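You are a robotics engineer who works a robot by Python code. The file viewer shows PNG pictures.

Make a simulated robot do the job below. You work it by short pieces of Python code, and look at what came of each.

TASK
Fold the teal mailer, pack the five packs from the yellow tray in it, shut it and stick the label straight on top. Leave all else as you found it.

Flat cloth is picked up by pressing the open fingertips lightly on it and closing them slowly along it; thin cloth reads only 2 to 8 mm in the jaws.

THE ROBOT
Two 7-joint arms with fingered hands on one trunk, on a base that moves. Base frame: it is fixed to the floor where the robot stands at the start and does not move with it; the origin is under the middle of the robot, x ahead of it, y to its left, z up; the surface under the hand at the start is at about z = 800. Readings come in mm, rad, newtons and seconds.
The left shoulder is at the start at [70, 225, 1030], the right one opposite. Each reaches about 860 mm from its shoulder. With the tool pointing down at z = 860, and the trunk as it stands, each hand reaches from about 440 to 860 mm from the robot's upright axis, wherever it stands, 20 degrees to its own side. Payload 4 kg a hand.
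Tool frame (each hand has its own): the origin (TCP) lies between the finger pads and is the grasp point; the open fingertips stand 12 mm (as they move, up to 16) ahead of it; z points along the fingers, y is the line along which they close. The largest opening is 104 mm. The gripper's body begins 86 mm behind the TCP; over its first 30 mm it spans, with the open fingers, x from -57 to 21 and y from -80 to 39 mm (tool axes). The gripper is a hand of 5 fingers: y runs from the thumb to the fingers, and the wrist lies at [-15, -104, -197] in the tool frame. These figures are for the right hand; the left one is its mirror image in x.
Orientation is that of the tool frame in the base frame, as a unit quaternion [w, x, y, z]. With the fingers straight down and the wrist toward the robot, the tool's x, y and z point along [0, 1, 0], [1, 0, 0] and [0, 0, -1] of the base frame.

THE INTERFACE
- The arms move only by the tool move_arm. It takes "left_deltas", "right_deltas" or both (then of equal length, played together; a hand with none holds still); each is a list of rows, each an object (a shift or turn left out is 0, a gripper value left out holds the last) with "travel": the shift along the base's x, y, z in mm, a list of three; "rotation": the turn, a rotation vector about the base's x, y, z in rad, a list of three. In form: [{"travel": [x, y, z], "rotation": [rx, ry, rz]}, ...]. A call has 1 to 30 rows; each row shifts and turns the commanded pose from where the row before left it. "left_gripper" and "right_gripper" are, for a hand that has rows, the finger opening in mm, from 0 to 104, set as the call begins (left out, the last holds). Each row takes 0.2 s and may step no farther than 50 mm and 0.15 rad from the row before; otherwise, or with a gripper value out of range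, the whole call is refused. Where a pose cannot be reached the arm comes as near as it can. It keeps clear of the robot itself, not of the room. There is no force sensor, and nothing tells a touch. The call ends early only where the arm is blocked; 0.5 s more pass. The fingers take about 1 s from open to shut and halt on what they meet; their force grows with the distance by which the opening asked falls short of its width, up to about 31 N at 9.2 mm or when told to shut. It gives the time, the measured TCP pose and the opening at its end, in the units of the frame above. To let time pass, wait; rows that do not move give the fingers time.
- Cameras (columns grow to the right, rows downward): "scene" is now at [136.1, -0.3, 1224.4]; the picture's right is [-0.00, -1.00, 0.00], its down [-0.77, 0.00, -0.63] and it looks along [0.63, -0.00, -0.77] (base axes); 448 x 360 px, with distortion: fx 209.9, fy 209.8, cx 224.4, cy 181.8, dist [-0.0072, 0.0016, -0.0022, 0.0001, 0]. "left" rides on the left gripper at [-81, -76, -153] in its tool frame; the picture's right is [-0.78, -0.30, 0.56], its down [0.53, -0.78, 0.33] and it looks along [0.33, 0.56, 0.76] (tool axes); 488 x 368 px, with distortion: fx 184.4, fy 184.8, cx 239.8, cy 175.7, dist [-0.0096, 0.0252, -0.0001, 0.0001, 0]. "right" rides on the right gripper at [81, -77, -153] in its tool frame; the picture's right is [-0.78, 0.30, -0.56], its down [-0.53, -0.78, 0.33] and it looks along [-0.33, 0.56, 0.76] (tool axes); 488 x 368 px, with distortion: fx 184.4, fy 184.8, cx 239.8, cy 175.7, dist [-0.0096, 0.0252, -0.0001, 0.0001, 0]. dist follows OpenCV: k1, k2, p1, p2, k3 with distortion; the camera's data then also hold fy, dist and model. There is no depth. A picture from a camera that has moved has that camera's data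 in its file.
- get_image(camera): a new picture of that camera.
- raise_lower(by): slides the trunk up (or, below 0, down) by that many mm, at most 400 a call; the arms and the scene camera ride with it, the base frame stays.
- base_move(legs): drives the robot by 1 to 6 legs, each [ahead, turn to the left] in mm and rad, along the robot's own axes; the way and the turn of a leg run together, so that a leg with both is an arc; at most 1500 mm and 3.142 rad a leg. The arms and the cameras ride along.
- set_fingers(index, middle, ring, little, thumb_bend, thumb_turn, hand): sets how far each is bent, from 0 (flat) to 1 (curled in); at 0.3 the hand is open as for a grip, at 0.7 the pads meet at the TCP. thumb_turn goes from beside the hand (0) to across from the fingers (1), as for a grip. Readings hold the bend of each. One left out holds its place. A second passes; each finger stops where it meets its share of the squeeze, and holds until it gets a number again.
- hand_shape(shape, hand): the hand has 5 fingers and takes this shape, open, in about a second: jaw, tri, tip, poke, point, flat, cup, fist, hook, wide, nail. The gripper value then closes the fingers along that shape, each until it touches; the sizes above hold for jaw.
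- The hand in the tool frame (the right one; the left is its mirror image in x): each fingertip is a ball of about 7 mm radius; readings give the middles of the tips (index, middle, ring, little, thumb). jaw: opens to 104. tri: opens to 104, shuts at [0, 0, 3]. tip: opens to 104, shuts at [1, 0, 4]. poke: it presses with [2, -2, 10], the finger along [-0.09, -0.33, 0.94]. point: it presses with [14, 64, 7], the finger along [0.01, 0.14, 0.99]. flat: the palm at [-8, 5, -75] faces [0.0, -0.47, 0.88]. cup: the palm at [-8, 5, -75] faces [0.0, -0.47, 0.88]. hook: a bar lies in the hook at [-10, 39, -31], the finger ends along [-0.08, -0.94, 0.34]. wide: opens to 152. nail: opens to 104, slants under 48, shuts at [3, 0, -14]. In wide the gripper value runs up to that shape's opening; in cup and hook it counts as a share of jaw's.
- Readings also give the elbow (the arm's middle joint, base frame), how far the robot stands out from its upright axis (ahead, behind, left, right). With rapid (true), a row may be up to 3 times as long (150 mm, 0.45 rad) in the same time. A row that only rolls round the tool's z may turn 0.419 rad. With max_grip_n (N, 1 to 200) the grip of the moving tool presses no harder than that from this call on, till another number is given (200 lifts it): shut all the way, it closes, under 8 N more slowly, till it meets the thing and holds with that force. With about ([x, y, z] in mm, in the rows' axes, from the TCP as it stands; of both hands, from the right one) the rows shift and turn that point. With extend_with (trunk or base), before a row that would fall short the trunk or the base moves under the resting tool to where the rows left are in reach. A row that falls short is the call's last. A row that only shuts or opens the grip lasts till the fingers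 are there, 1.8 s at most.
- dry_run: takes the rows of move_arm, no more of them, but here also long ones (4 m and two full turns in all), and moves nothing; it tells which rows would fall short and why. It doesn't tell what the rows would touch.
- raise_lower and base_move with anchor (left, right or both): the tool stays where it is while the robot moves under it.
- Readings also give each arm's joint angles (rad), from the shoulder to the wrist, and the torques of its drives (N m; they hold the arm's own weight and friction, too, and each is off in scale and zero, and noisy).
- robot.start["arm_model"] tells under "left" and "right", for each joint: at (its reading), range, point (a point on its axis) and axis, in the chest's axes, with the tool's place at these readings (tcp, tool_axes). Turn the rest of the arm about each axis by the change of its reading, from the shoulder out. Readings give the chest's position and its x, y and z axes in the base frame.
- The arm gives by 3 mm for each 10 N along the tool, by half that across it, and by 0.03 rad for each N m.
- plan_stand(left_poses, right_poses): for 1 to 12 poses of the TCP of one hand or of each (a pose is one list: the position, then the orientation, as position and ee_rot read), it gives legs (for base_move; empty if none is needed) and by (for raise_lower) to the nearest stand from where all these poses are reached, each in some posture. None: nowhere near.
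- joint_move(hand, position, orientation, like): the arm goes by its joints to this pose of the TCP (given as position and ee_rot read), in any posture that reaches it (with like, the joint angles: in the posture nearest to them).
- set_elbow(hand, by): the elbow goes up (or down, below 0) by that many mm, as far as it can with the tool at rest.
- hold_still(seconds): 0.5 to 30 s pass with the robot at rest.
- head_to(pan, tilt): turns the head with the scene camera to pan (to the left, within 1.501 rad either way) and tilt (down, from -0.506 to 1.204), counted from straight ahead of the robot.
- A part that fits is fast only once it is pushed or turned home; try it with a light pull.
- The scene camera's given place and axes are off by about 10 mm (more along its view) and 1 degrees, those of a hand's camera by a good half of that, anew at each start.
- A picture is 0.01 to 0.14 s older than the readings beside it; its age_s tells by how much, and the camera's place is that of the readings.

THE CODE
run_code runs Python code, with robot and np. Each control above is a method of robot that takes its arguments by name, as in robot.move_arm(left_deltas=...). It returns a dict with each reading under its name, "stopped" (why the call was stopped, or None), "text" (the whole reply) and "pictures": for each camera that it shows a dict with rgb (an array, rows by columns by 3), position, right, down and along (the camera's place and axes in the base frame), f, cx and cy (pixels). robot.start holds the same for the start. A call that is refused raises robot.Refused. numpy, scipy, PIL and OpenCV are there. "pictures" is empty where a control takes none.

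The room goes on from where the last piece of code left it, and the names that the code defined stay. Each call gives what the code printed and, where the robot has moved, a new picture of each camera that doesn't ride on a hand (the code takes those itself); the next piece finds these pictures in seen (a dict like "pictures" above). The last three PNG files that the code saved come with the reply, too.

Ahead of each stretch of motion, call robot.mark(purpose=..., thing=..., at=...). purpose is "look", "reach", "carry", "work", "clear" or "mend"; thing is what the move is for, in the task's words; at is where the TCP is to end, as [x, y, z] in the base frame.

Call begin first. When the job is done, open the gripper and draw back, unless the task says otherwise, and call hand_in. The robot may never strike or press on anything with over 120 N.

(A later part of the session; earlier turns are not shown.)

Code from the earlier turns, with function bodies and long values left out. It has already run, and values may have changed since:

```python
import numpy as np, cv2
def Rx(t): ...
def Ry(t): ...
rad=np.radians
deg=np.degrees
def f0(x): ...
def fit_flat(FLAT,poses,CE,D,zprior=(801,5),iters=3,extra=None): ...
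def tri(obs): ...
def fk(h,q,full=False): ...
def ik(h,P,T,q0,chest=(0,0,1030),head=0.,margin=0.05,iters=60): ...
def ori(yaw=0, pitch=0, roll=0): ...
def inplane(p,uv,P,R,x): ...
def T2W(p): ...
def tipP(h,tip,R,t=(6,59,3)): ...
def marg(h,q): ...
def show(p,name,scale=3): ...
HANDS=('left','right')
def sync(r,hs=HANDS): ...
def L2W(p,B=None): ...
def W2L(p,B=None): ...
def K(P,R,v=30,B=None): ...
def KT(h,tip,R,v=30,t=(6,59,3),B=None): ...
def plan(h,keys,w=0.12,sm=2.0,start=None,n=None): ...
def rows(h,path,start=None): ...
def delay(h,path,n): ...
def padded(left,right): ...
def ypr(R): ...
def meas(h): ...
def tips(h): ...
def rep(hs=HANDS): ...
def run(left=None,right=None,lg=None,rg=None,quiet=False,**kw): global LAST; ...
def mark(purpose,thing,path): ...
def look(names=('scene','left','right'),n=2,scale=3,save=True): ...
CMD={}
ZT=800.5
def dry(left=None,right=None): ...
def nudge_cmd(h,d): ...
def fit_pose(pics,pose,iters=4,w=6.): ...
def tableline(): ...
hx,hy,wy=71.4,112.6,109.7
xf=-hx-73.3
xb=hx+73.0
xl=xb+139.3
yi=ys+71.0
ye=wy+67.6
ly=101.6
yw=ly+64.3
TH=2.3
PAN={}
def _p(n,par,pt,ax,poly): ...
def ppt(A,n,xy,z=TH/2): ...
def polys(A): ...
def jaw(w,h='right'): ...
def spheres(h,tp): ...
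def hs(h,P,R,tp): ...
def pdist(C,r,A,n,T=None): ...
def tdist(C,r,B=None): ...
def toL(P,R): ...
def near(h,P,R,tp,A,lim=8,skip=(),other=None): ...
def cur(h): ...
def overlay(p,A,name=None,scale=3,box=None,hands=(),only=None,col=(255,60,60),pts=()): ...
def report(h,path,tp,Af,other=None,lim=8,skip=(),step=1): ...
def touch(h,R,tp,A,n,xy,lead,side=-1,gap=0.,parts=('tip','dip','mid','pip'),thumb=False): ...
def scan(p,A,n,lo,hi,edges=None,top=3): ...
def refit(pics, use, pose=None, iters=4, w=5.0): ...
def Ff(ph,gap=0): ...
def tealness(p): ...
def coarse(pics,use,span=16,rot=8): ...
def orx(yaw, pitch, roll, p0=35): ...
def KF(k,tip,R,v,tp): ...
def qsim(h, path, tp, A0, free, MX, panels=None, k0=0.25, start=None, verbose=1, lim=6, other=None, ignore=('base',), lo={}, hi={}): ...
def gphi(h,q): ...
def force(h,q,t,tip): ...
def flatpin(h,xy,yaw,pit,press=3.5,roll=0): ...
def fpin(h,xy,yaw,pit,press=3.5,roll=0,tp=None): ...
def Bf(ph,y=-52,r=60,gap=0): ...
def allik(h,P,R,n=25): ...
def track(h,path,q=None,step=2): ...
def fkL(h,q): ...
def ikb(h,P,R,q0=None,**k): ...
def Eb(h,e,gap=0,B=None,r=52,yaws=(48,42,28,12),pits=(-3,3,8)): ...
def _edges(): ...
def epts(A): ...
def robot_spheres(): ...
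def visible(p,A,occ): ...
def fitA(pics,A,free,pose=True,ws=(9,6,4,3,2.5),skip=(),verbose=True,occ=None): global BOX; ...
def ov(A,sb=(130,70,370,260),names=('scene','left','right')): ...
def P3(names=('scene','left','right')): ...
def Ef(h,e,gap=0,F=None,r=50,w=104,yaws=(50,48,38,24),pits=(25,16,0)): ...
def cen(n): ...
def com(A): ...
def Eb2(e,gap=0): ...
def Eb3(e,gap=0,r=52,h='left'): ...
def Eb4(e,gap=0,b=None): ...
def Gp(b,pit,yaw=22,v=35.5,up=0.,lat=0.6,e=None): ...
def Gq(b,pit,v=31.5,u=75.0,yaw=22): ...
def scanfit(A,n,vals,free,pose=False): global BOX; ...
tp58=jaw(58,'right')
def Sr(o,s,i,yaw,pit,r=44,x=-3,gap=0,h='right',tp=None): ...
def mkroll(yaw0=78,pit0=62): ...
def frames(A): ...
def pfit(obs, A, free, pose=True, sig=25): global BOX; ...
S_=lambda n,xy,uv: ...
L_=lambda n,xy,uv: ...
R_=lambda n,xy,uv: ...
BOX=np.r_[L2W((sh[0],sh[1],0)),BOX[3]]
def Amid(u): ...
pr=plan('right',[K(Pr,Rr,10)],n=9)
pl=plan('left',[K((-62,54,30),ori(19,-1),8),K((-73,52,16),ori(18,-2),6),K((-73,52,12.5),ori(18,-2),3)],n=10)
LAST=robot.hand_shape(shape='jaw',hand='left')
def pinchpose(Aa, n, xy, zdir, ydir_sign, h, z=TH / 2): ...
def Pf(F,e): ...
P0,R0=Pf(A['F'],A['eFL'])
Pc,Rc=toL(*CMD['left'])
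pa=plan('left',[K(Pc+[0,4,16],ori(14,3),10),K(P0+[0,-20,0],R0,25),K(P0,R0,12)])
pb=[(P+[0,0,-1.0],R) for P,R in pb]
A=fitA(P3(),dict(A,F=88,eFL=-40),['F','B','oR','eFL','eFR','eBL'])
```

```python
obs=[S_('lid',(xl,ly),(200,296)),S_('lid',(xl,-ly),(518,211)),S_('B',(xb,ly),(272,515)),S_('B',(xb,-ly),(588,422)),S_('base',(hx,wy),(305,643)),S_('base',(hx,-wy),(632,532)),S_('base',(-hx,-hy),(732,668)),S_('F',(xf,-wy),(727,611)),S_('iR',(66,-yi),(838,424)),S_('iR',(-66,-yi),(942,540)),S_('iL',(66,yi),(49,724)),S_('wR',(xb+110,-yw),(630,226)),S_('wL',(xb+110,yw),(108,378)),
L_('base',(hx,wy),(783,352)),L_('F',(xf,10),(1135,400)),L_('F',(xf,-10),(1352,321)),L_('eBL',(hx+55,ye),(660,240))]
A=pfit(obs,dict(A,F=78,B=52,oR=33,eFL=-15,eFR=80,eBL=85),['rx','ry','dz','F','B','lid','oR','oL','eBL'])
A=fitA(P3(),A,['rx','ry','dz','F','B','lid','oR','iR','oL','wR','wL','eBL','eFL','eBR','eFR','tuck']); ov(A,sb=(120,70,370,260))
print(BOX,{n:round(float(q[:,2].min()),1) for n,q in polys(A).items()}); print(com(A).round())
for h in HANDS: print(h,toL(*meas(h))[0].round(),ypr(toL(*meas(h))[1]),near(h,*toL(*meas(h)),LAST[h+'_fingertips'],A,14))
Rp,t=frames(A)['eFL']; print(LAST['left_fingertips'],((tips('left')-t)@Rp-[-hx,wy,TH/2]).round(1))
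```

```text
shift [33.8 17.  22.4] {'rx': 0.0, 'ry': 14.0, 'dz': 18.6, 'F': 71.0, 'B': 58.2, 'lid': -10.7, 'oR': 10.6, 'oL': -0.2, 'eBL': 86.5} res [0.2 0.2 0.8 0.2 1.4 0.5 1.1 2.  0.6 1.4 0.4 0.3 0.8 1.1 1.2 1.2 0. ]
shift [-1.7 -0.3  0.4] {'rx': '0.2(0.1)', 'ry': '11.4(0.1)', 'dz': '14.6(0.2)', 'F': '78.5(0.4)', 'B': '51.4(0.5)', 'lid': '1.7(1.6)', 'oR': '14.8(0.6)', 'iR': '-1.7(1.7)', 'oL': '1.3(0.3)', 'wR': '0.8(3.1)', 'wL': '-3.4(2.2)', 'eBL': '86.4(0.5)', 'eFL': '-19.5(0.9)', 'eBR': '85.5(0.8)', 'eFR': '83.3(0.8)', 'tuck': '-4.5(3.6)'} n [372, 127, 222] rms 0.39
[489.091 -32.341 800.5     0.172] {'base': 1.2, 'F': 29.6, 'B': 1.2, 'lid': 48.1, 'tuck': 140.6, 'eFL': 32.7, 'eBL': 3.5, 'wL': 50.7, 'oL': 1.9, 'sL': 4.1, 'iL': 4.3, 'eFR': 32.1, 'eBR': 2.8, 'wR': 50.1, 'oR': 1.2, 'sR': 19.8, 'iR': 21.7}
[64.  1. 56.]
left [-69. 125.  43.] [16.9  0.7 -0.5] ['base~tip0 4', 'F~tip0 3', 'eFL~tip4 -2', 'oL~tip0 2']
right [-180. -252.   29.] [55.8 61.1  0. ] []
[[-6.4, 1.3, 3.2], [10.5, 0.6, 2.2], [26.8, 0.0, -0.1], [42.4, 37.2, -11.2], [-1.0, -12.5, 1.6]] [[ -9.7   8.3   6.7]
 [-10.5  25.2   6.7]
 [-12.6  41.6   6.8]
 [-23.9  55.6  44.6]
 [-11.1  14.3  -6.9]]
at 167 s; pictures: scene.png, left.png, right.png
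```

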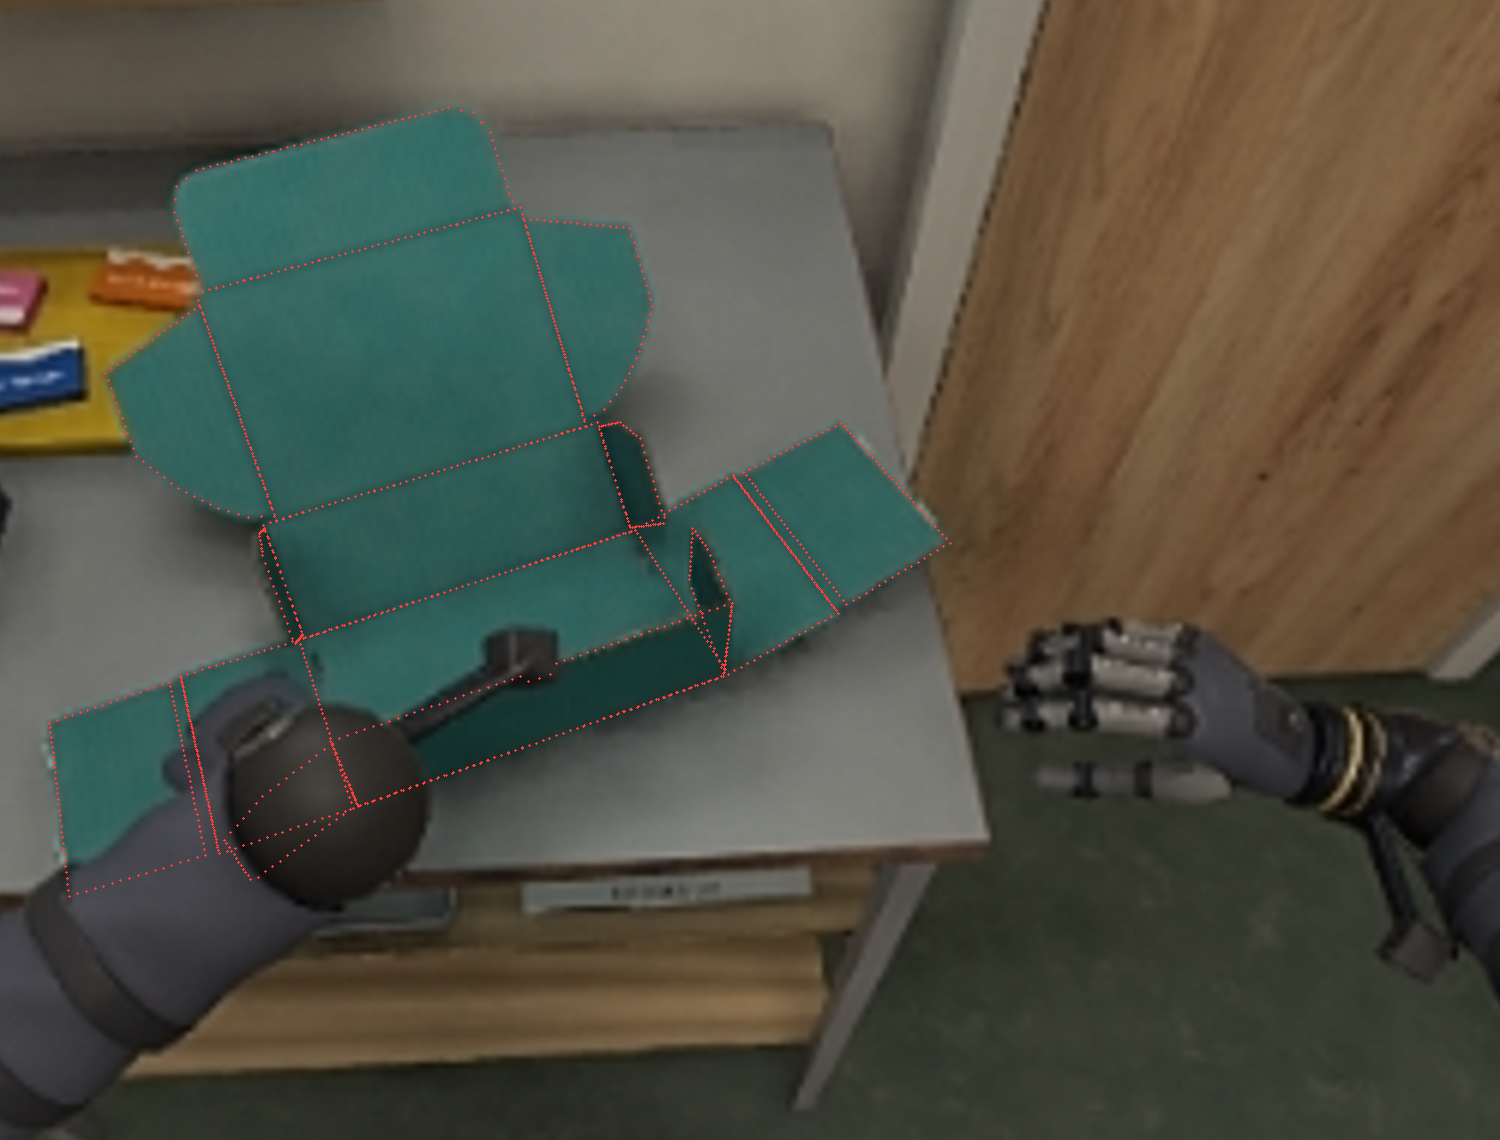

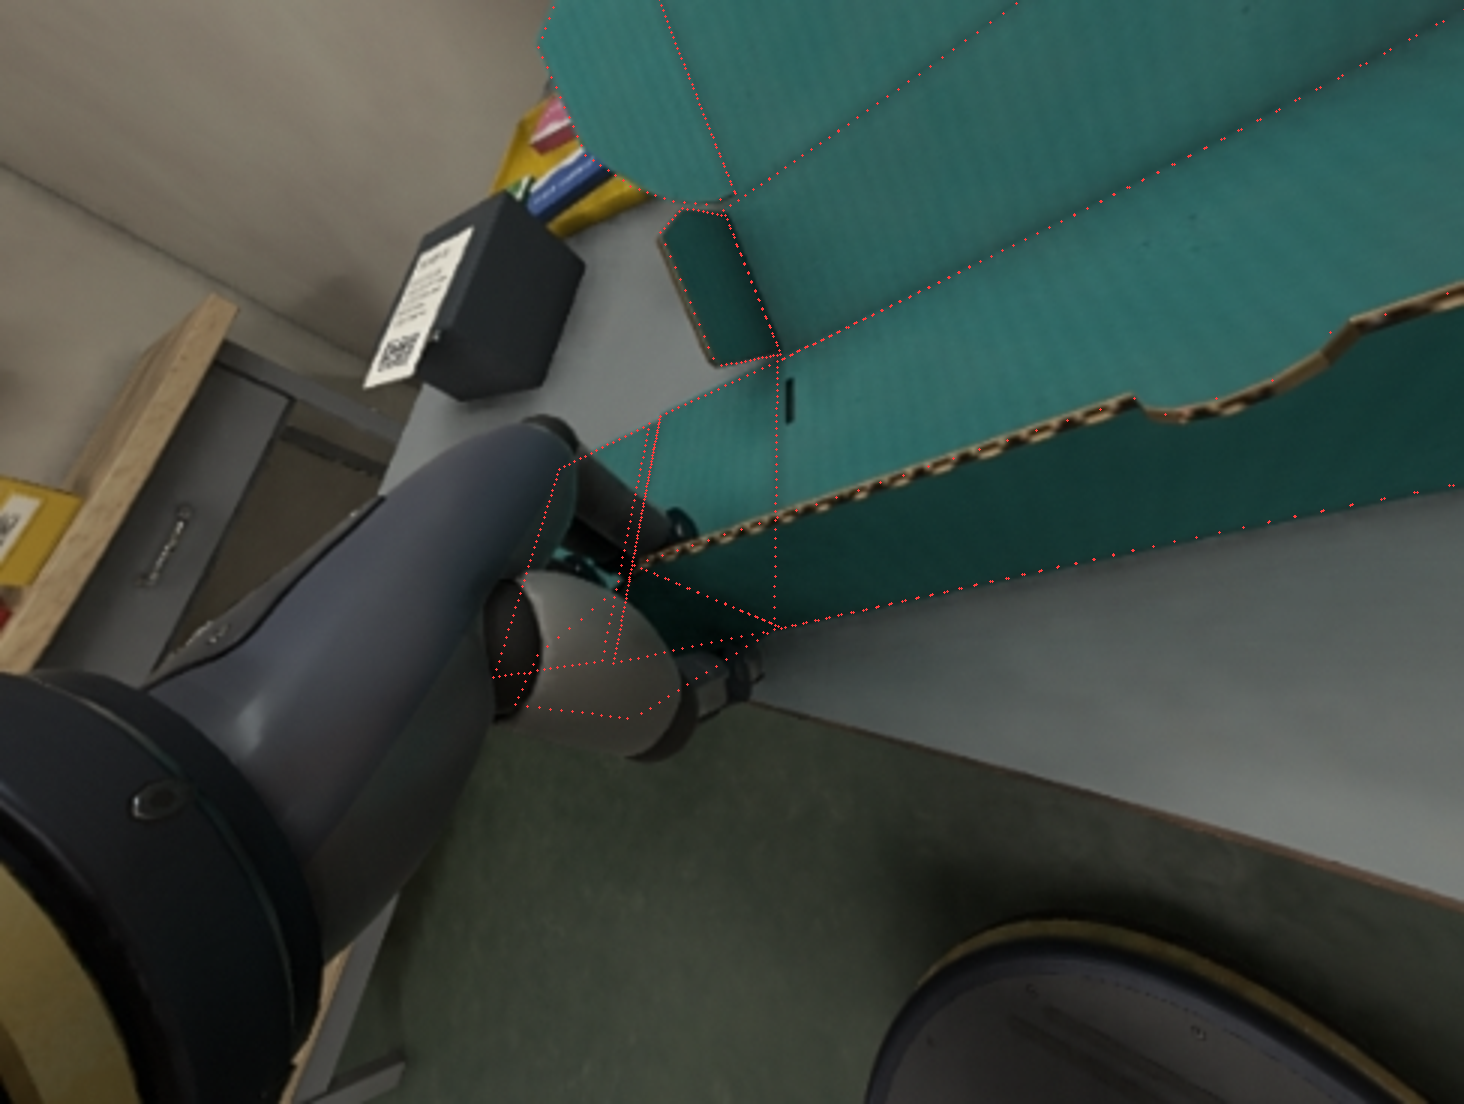

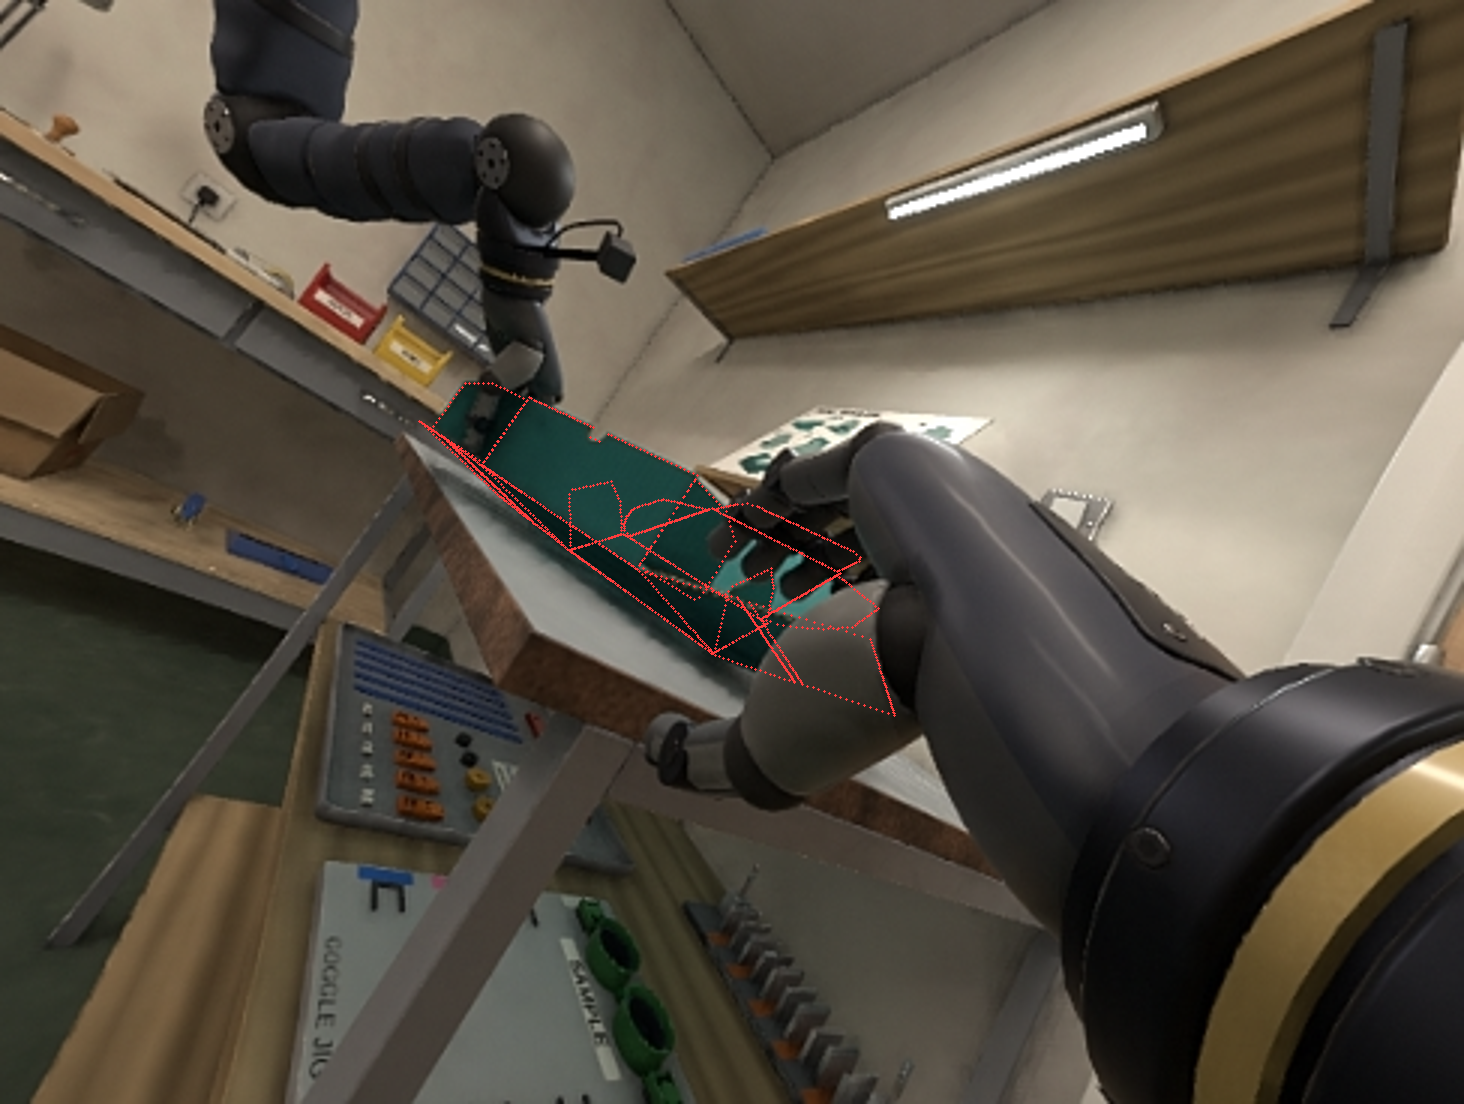

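```python
At=dict(A); BOXt=BOX.copy()
Rb,tb=frames(At)['base']; piv=Rb@np.array([hx,0,0])+tb; print(piv.round(1))
Pc,Rc=toL(*CMD['left'])
def lower(u):
    Rr=Ry(-rad(At['ry'])*u); return piv+Rr@(Pc-piv)-[0,0,u*piv[2]],Rr@Rc
pl=plan('left',[K(*lower(0.5),8),K(*lower(0.97),6)],w=0.06)
BT=np.array([432,-108,ZT,rad(-20)])
BOX=BT.copy(); A=dict(At,rx=0,ry=0,dz=0,oL=0,oR=15,sR=0,iR=0,eFL=-10,wR=6,tuck=0,wL=0)
P0,R0=Sr(15,0,0,72,57,53,-14); kr=[K(P0+[0,-10,-20],R0,14)]; pr=plan('right',kr); print(P0.round(),toL(*CMD['right'])[0].round(),[near('right',*toL(P,R),tp58,A,15,skip=PAN) for P,R in pr],near('right',*toL(*pr[-1]),tp58,A,30))
BOX=np.r_[L2W((piv[0]-hx,0,0),BOXt),BOXt[3]]
def PF(F,y=45,u=42): return pinchpose(dict(A,F=F),'F',(-hx-u,y),(1,0),1,'left')
P1,R1=PF(78); Ps,Rs=toL(*pl[-1]); print(Ps.round(),ypr(Rs),P1.round(),ypr(R1))
pl2=plan('left',[K(Ps+[-4,0,12],Rs,8),K(P1+[0,40,-4],ori(5,12),20),K(P1,R1,20)],start=pl[-1])
for i,(P,R) in enumerate(pl2): print(i,W2L(P).round(),near('left',*toL(P,R),jaw(44,'left'),A,10))
dry(pl+pl2,pr)
```

```text
[70.   0.   0.4]
[ -32. -269.  -26.] [  -3. -218.   30.] [[], [], [], [], [], [], [], [], [], []] ['iR~pip1 21']
[-73. 126.  15.] [16.4 11.4 -3.8] [-80.  45.  42.] [-0. 12.  0.]
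0 [-74. 126.  17.] ['oL~tip1 9', 'TABLE~tip4 4']
1 [-75. 126.  22.] ['TABLE~tip4 9']
2 [-77. 118.  28.] []
3 [-79. 102.  34.] []
4 [-80.  83.  38.] []
5 [-80.  64.  40.] []
6 [-80.  50.  42.] []
7 [-80.  45.  42.] []
dry 14 rows: every row is in reach
at 167 s; pictures: scene
```

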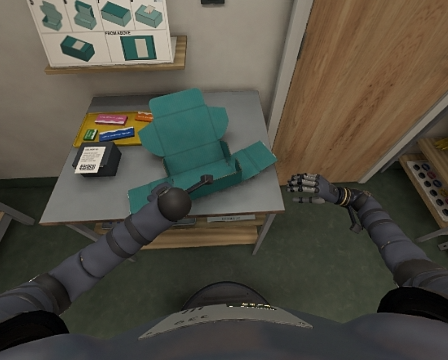

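```python
mark('mend','teal mailer, set flat and turned back',pl2)
run(pl,pr)
run(delay('left',pl2,1),lg=44)
look(save=False); A=fitA(P3(),A,['ry','dz','F','B','lid','oR','eFL','eFR','eBL','eBR']); ov(A,sb=(120,70,370,260),names=('scene','left'))
Rp,t=frames(A)['F']; print(((tips('left')-t)@Rp-[-hx,0,TH/2]).round(1))
```

```text
t 169.1 stopped: None
  left at [-73.2 126.8  14.4] ypr [16.5 11.5 -3.7] err [-0.3  0.4 -0.5] rot [ 0.003 -0.001  0.001] w 0.0
    q [0.223, 0.464, -1.038, 1.981, -0.426, -1.712, 1.639] tq [9.48, 2.44, 4.11, 6.64, -1.0, -0.07, -0.04] elbow [-268.  417.  173.]
  right at [-235.  -292.4  -47. ] ypr [42.3 56.9 -0.2] err [-1.  -1.3 -0.9] rot [-0.004 -0.     0.002] w 57.3
    q [0.098, 0.538, -0.115, 0.688, 2.389, -1.574, -2.265] tq [7.26, 9.13, 1.25, 4.21, 0.98, -1.01, 0.04] elbow [-541. -281.  183.]
t 172.4 stopped: None
  left at [-80.8  44.9  42.1] ypr [ 0.  11.8 -0.1] err [-0.7 -0.1 -0.1] rot [-0.002  0.003  0.   ] w 44.3
    q [0.372, 0.353, -1.152, 1.95, -0.368, -1.686, 1.422] tq [11.3, -1.13, 4.58, 6.77, -1.06, 0.24, -0.04] elbow [-235.  366.  172.]
shift [2.9 3.5 2.4] {'ry': '-0.2(0.1)', 'dz': '-0.8(0.2)', 'F': '76.6(0.3)', 'B': '51.7(0.4)', 'lid': '0.9(0.7)', 'oR': '14.3(0.4)', 'eFL': '-8.6(0.5)', 'eFR': '80.9(0.3)', 'eBL': '85.8(0.7)', 'eBR': '83.9(0.4)'} n [424, 238, 206] rms 0.41
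[[-39.1  37.8  29.3]
 [-37.3  54.8  28.9]
 [-40.7  71.5  31.2]
 [-54.3  86.8  32.2]
 [-41.7  46.6 -30. ]]
at 172 s; pictures: scene, scene.png, left.png
```

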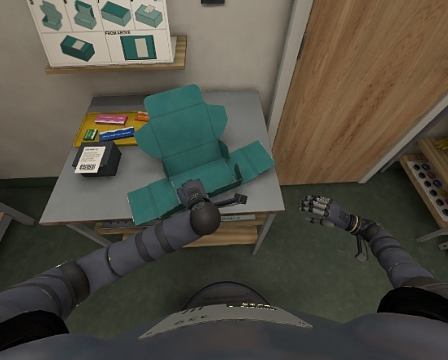

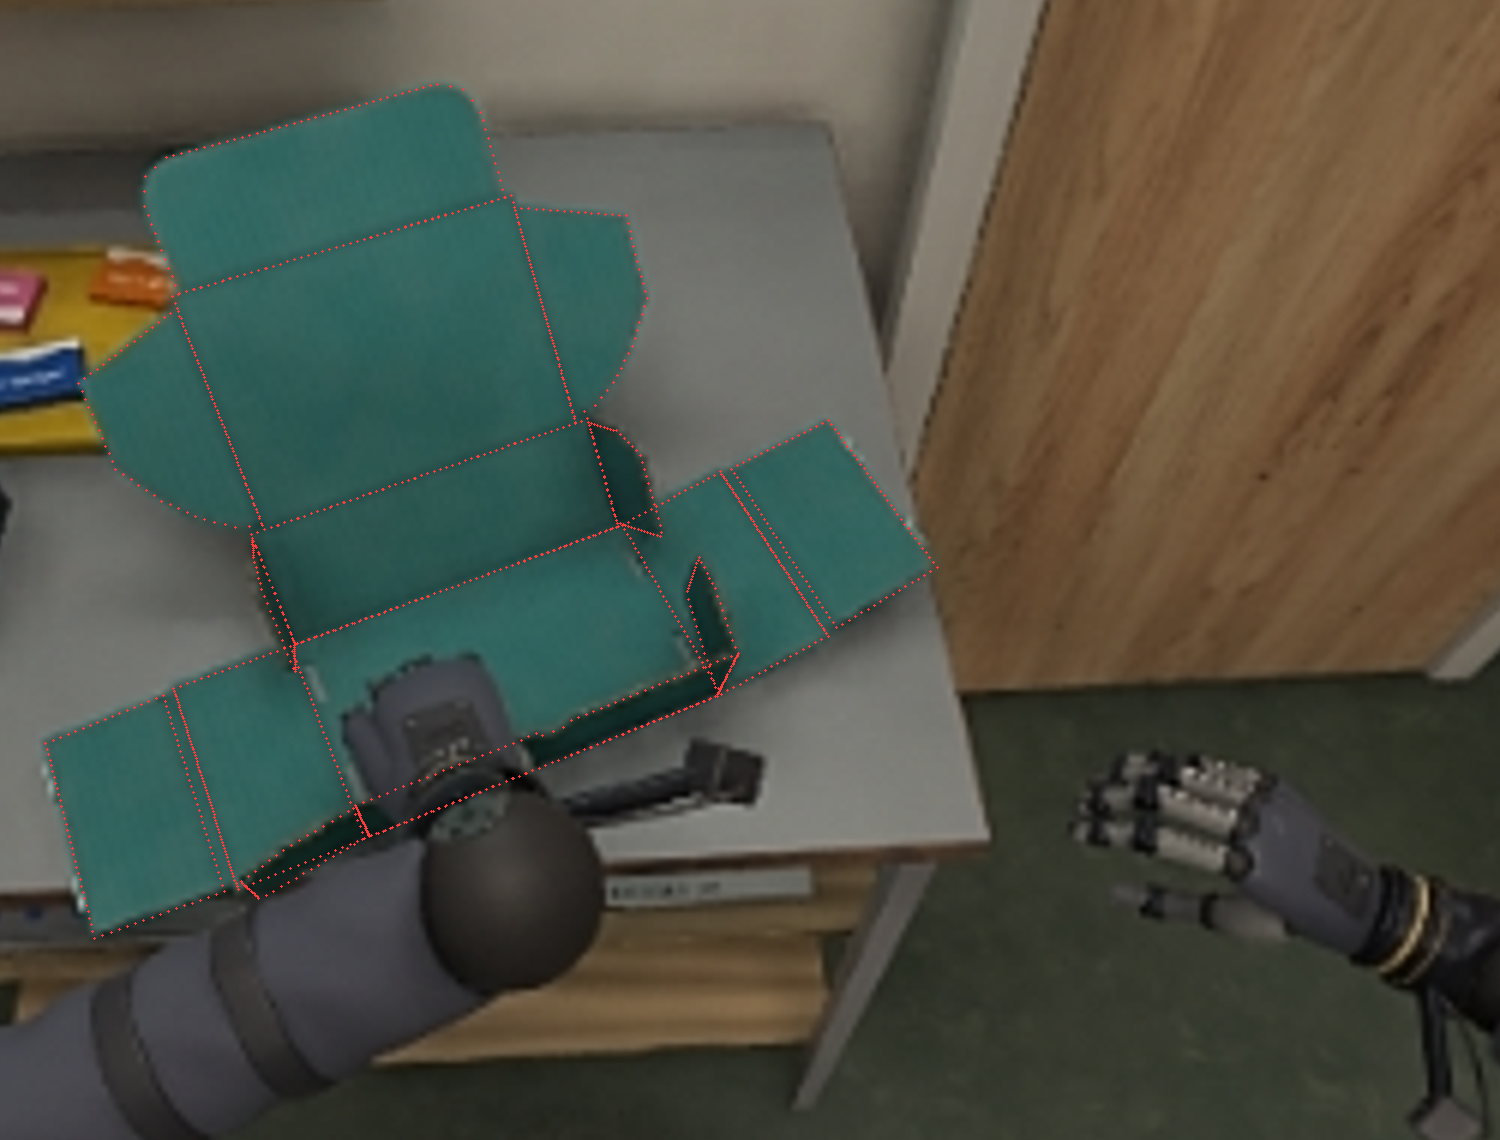

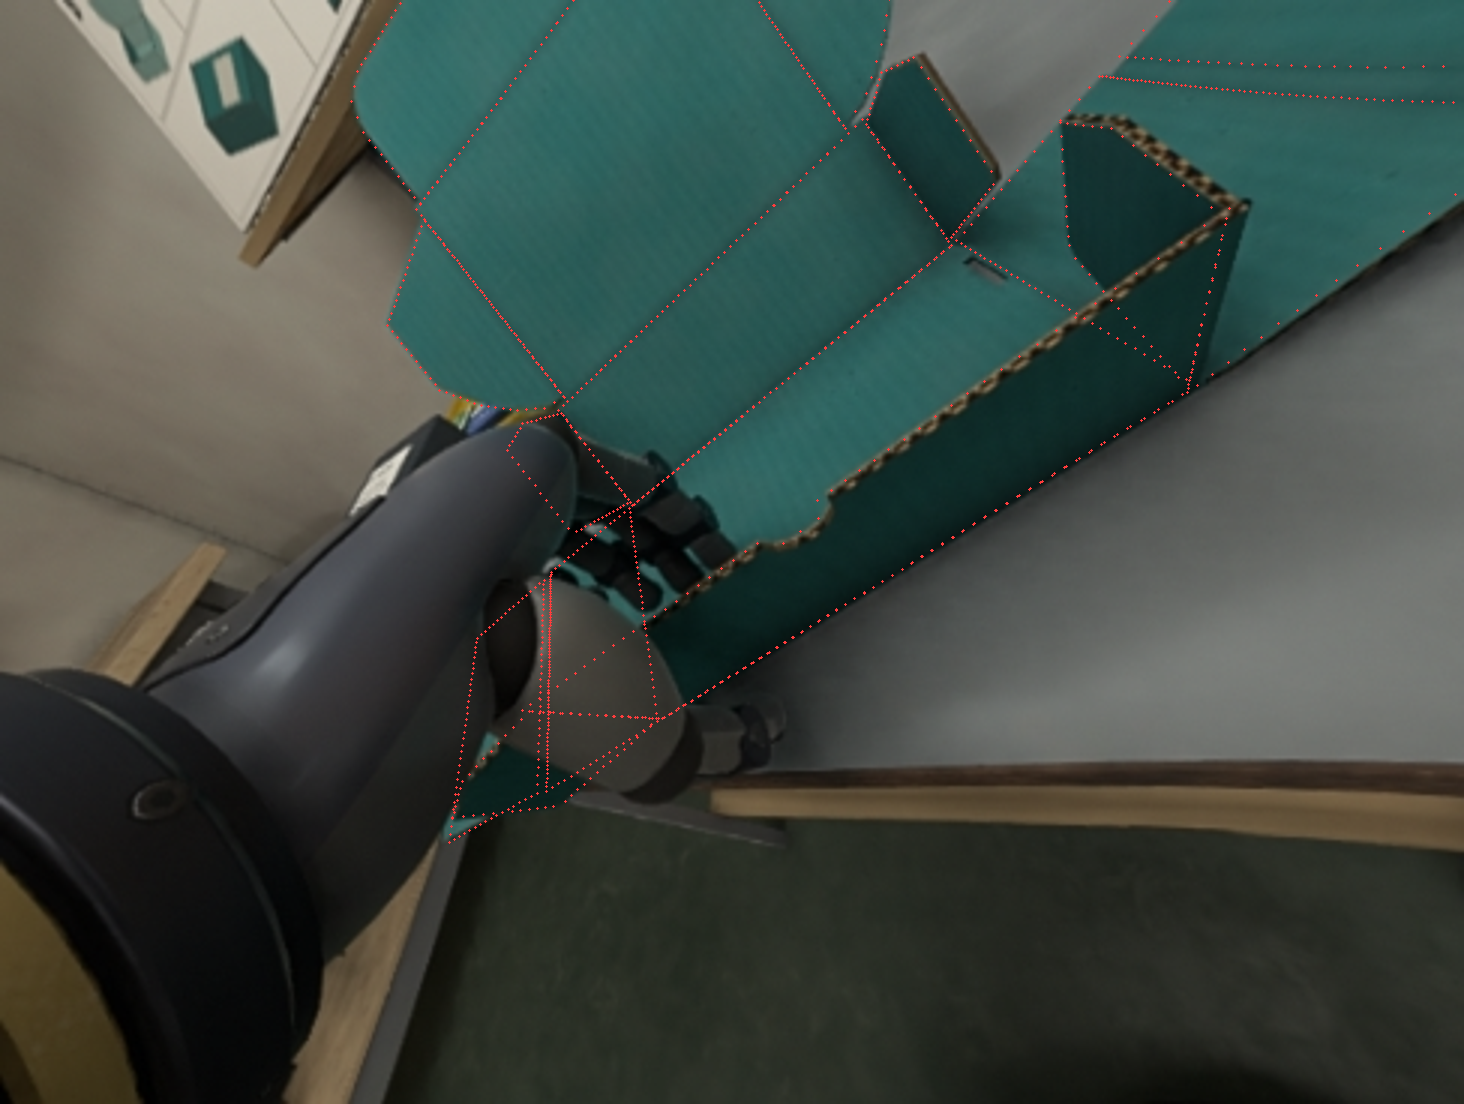

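```python
A.update(ry=0,dz=0)
def carrykeys(h,BT,v=16,lift=0,n=4,rel=None):
    Pl,Rl=toL(*CMD[h]) if rel is None else rel
    return [K(Pl+[0,0,lift if 0<i<n else 0],Rl,v,B=BOX+(BT-BOX)*i/n) for i in range(1,n+1)]
run([CMD['left']],lg=0); print(LAST['left_fingertips'])
look(save=False); A=fitA(P3(),A,['F','B','oR','eFL'])
pc=plan('left',carrykeys('left',BT,14),w=0.07); print(len(pc))
if dry(pc):
    mark('carry','teal mailer, right flap over the table edge',pc)
    run(pc); BOX=BT.copy()
    look(save=False); A=fitA(P3(),A,['ry','dz','F','B','lid','oR','eFL','eFR','eBL','eBR']); ov(A,sb=(120,70,370,260)); print(BOX,near('right',*toL(*meas('right')),tp58,A,30))
```

```text
t 174.7 stopped: None
  left at [-82.2  44.6  41.9] ypr [-2.6 11.8 -0.1] err [-1.  -0.4 -0.3] rot [-0.002  0.004 -0.004] w 0.1
    q [0.372, 0.353, -1.152, 1.95, -0.37, -1.684, 1.422] tq [11.88, 0.06, 4.15, 6.67, -0.95, 0.06, -0.05] elbow [-223.  372.  172.]
[[-5.7, 3.0, 3.7], [11.5, 2.8, 3.5], [27.6, 0.8, 0.6], [42.9, 1.6, -12.1], [-0.3, -10.4, 2.7]]
shift [-0.6  1.3  0.9] {'F': '71.4(0.2)', 'B': '51.8(0.1)', 'oR': '13.8(0.4)', 'eFL': '-8.8(0.5)'} n [408, 238, 214] rms 0.41
11
dry 11 rows: every row is in reach
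t 177.4 stopped: None
  left at [-117.7   15.    41. ] ypr [-36.2  12.1   0.2] err [-1.3 -0.9 -1.2] rot [ 0.002 -0.004  0.002] w 0.1
    q [0.445, 0.522, -1.279, 2.059, -0.202, -1.288, 1.169] tq [11.09, 1.76, 5.04, 7.04, -0.81, 0.47, -0.07] elbow [-188.  420.  200.]
shift [-13.8  15.9  10.6] {'ry': '-9.4(0.2)', 'dz': '10.7(0.2)', 'F': '98.1(0.6)', 'B': '40.9(1.7)', 'lid': '-5.9(2.3)', 'oR': '23.3(0.4)', 'eFL': '1.9(2.0)', 'eFR': '76.6(1.2)', 'eBL': '74.5(1.1)', 'eBR': '83.5(2.7)'} n [158, 64, 182] rms 0.62
[424.449 -88.362 800.5    -0.164] []
at 177 s; pictures: scene, scene.png, left.png, right.png
```

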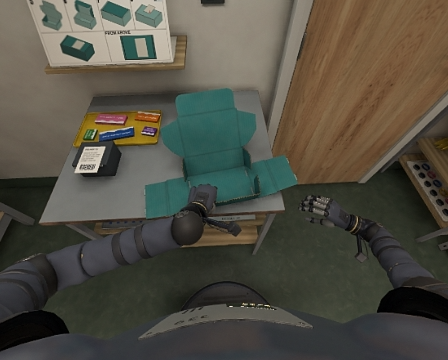

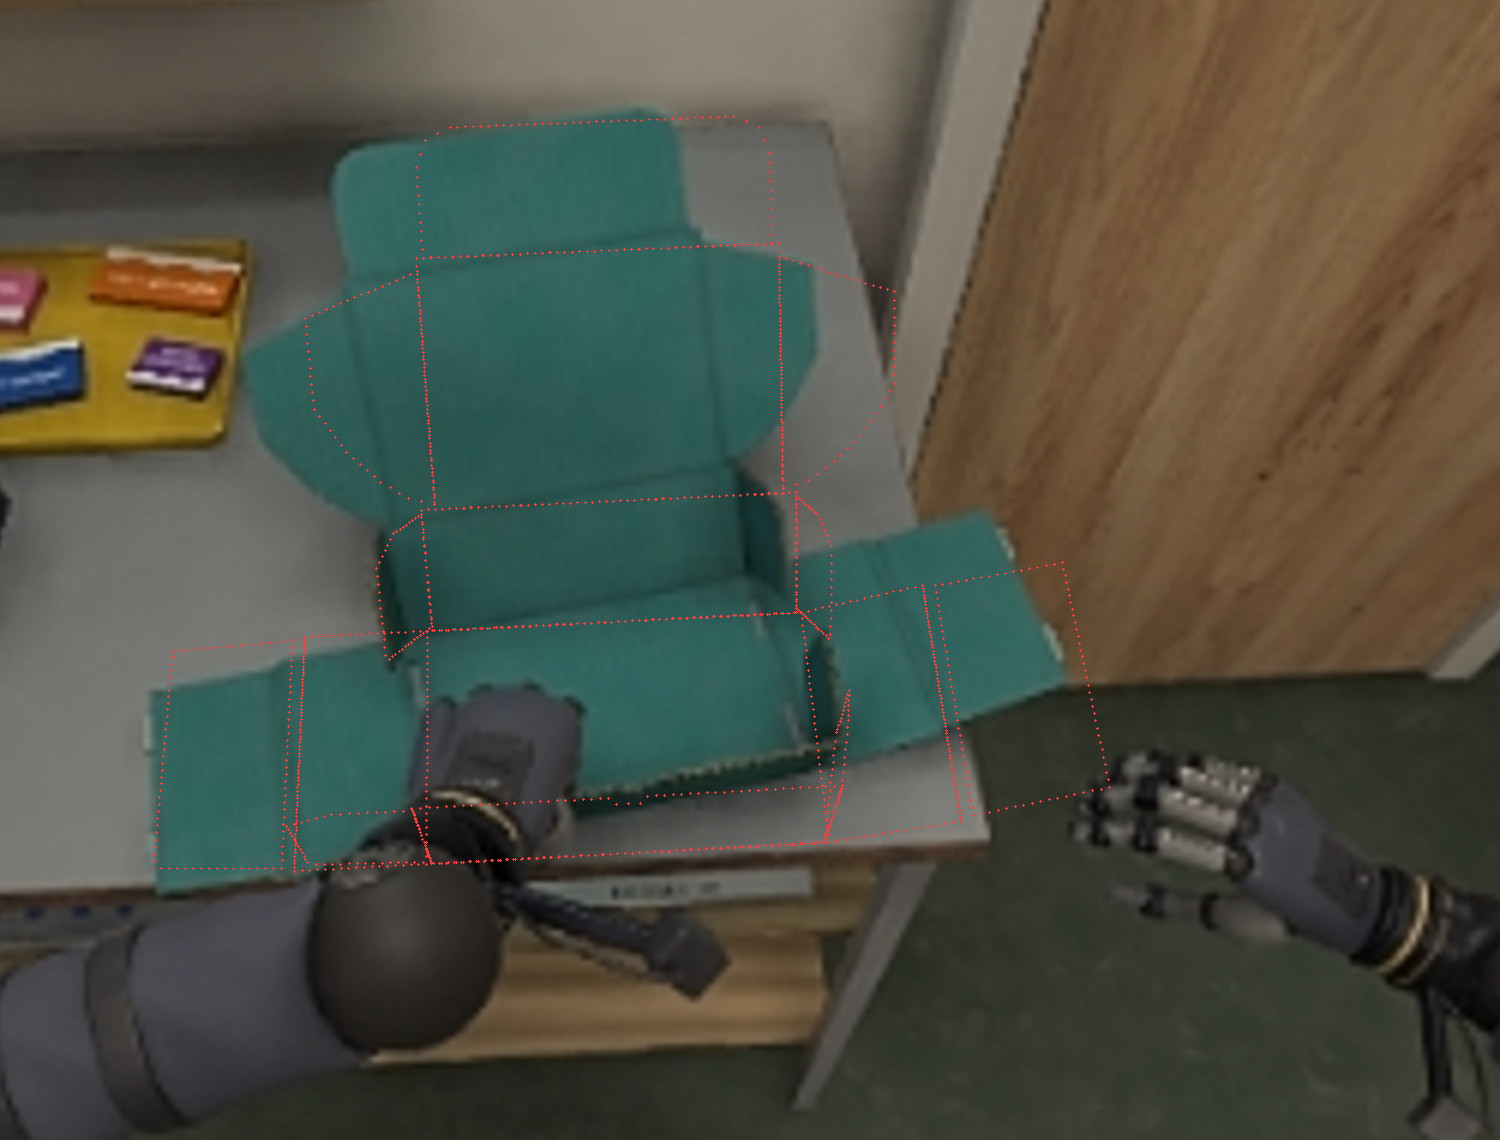

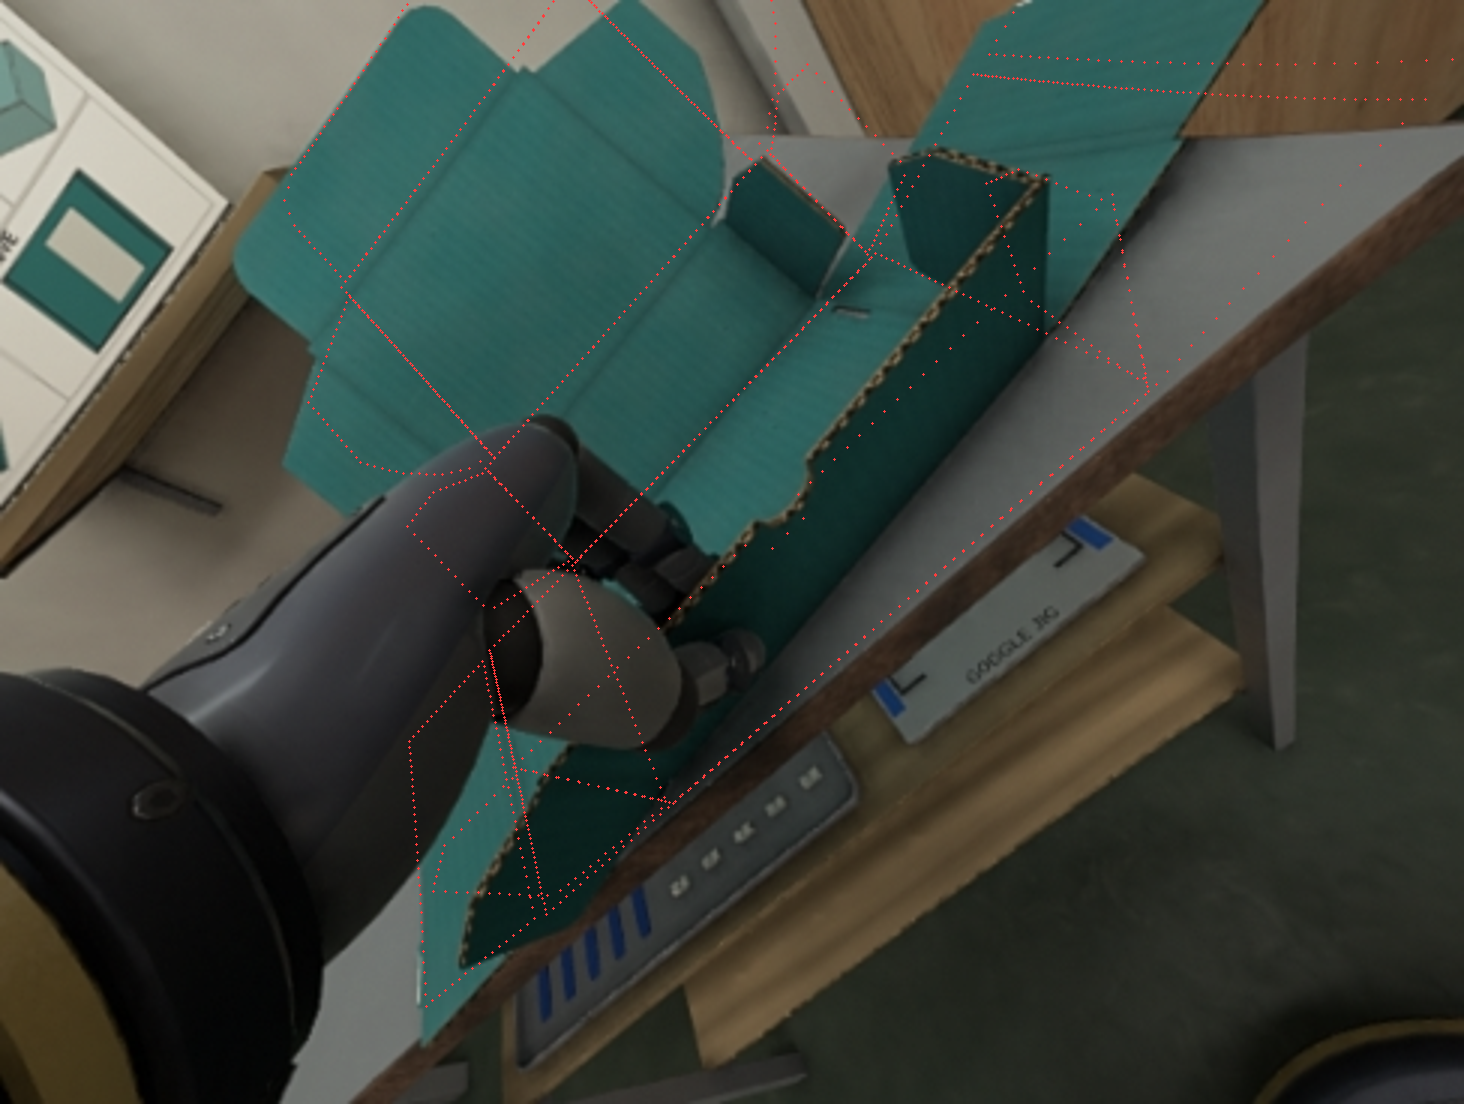

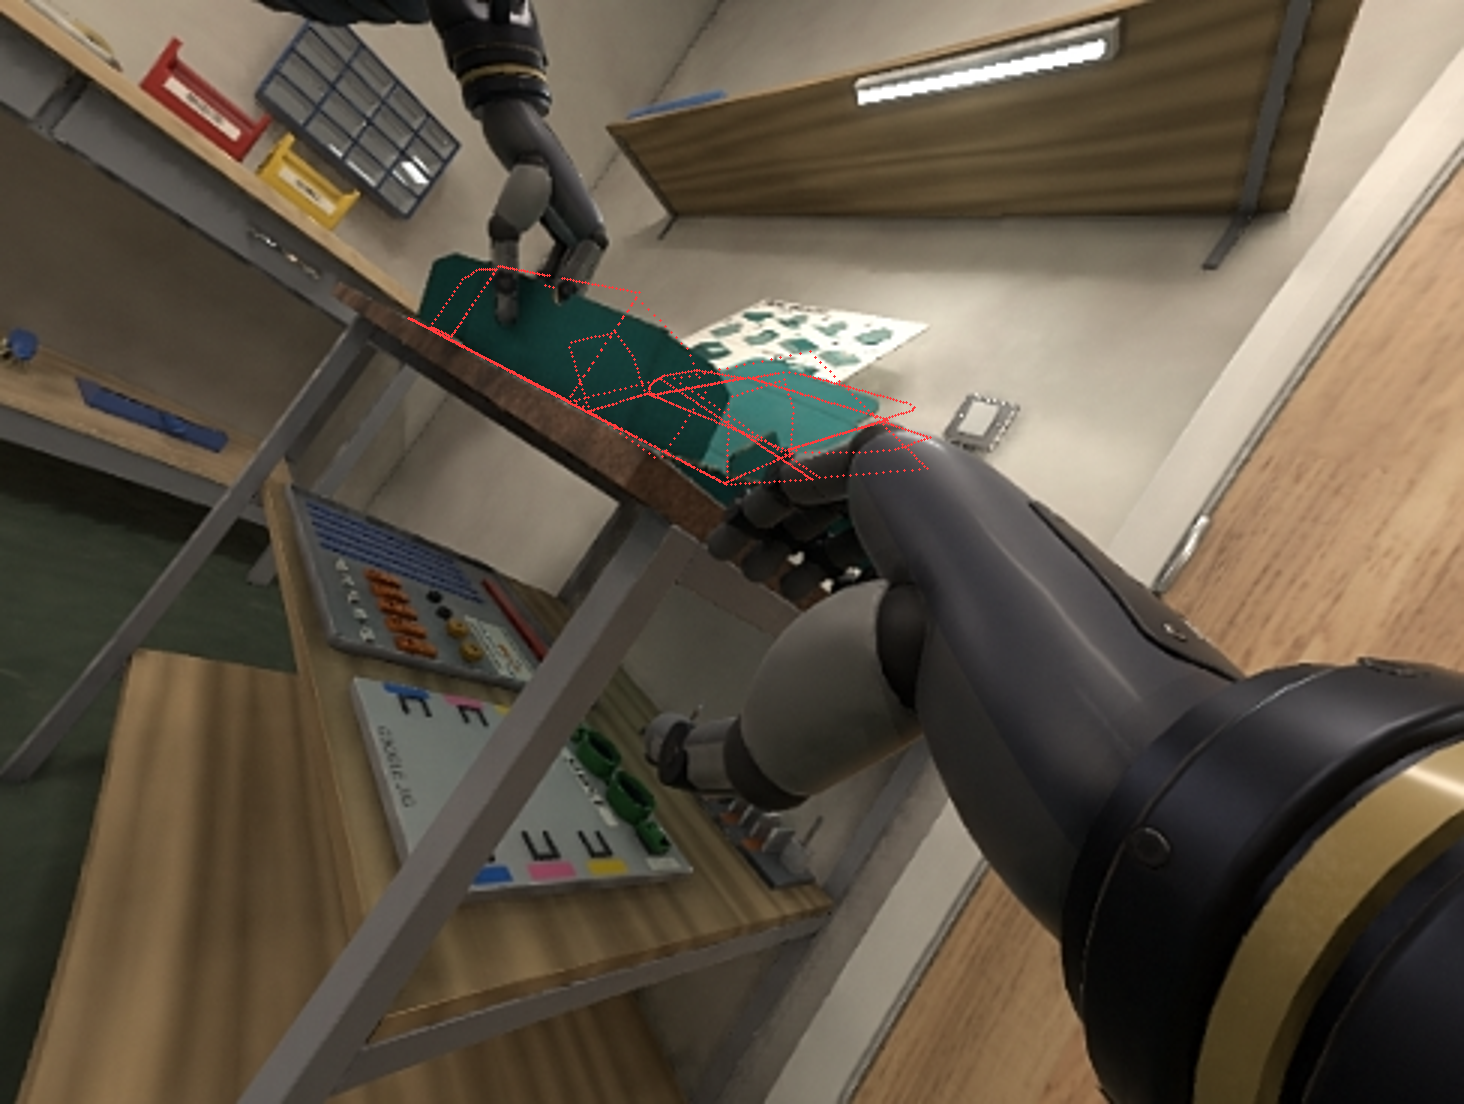

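```python
A.update(ry=0,dz=0,F=76,B=52,lid=1,oR=14,eFL=-9,eFR=81,eBL=86,eBR=84)
obs=[S_('lid',(xl,ly),(347,283)),S_('lid',(xl,-ly),(700,229)),S_('B',(xb,-ly),(727,467)),S_('base',(hx,-wy),(751,575)),S_('iR',(66,-yi),(986,512)),S_('iR',(-66,-yi),(1067,683)),S_('iL',(66,yi),(151,691)),S_('iL',(-66,yi),(158,892)),S_('wL',(xb+110,yw),(246,353)),L_('base',(-hx,-hy),(1047,335)),L_('F',(xf,-wy),(1045,180))]
A=pfit(obs,A,['F','B','oR'])
A=fitA(P3(),A,['ry','dz','F','B','lid','oR','eFL','eFR','eBL','eBR']); print(BOX,deg(BOX[3]),ypr(toL(*meas('left'))[1]),LAST['left_fingertips'])
Rp,t=frames(A)['F']; print(((tips('left')-t)@Rp-[-hx,0,TH/2]).round(1)); ov(A,sb=(120,70,370,260),names=('scene',))
```

```text
shift [27.2  8.4  9.2] {'F': 73.0, 'B': 52.2, 'oR': 11.9} res [0.3 0.2 0.3 0.2 0.5 1.  0.6 0.3 0.4 1.1 0.6]
shift [-1.1  1.2  0.2] {'ry': '-0.2(0.1)', 'dz': '0.8(0.2)', 'F': '74.7(0.3)', 'B': '52.8(0.5)', 'lid': '-0.3(0.7)', 'oR': '12.3(0.2)', 'eFL': '-8.5(0.4)', 'eFR': '81.2(0.4)', 'eBL': '85.6(0.7)', 'eBR': '84.8(0.4)'} n [415, 314, 206] rms 0.42
[451.491 -83.335 800.5    -0.   ] -0.016196300314993115 [-23.1  12.1   0.2] [[-3.8, 5.3, 4.2], [11.4, -0.4, 3.8], [27.7, -1.1, -0.1], [42.9, 1.6, -12.1], [-1.1, -8.9, 2.0]]
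[[-36.3  37.8   5. ]
 [-35.4  54.1   5.6]
 [-37.6  69.6  11.4]
 [-47.9  83.5  20.5]
 [-38.8  46.   -6.9]]
at 177 s; pictures: scene.png
```

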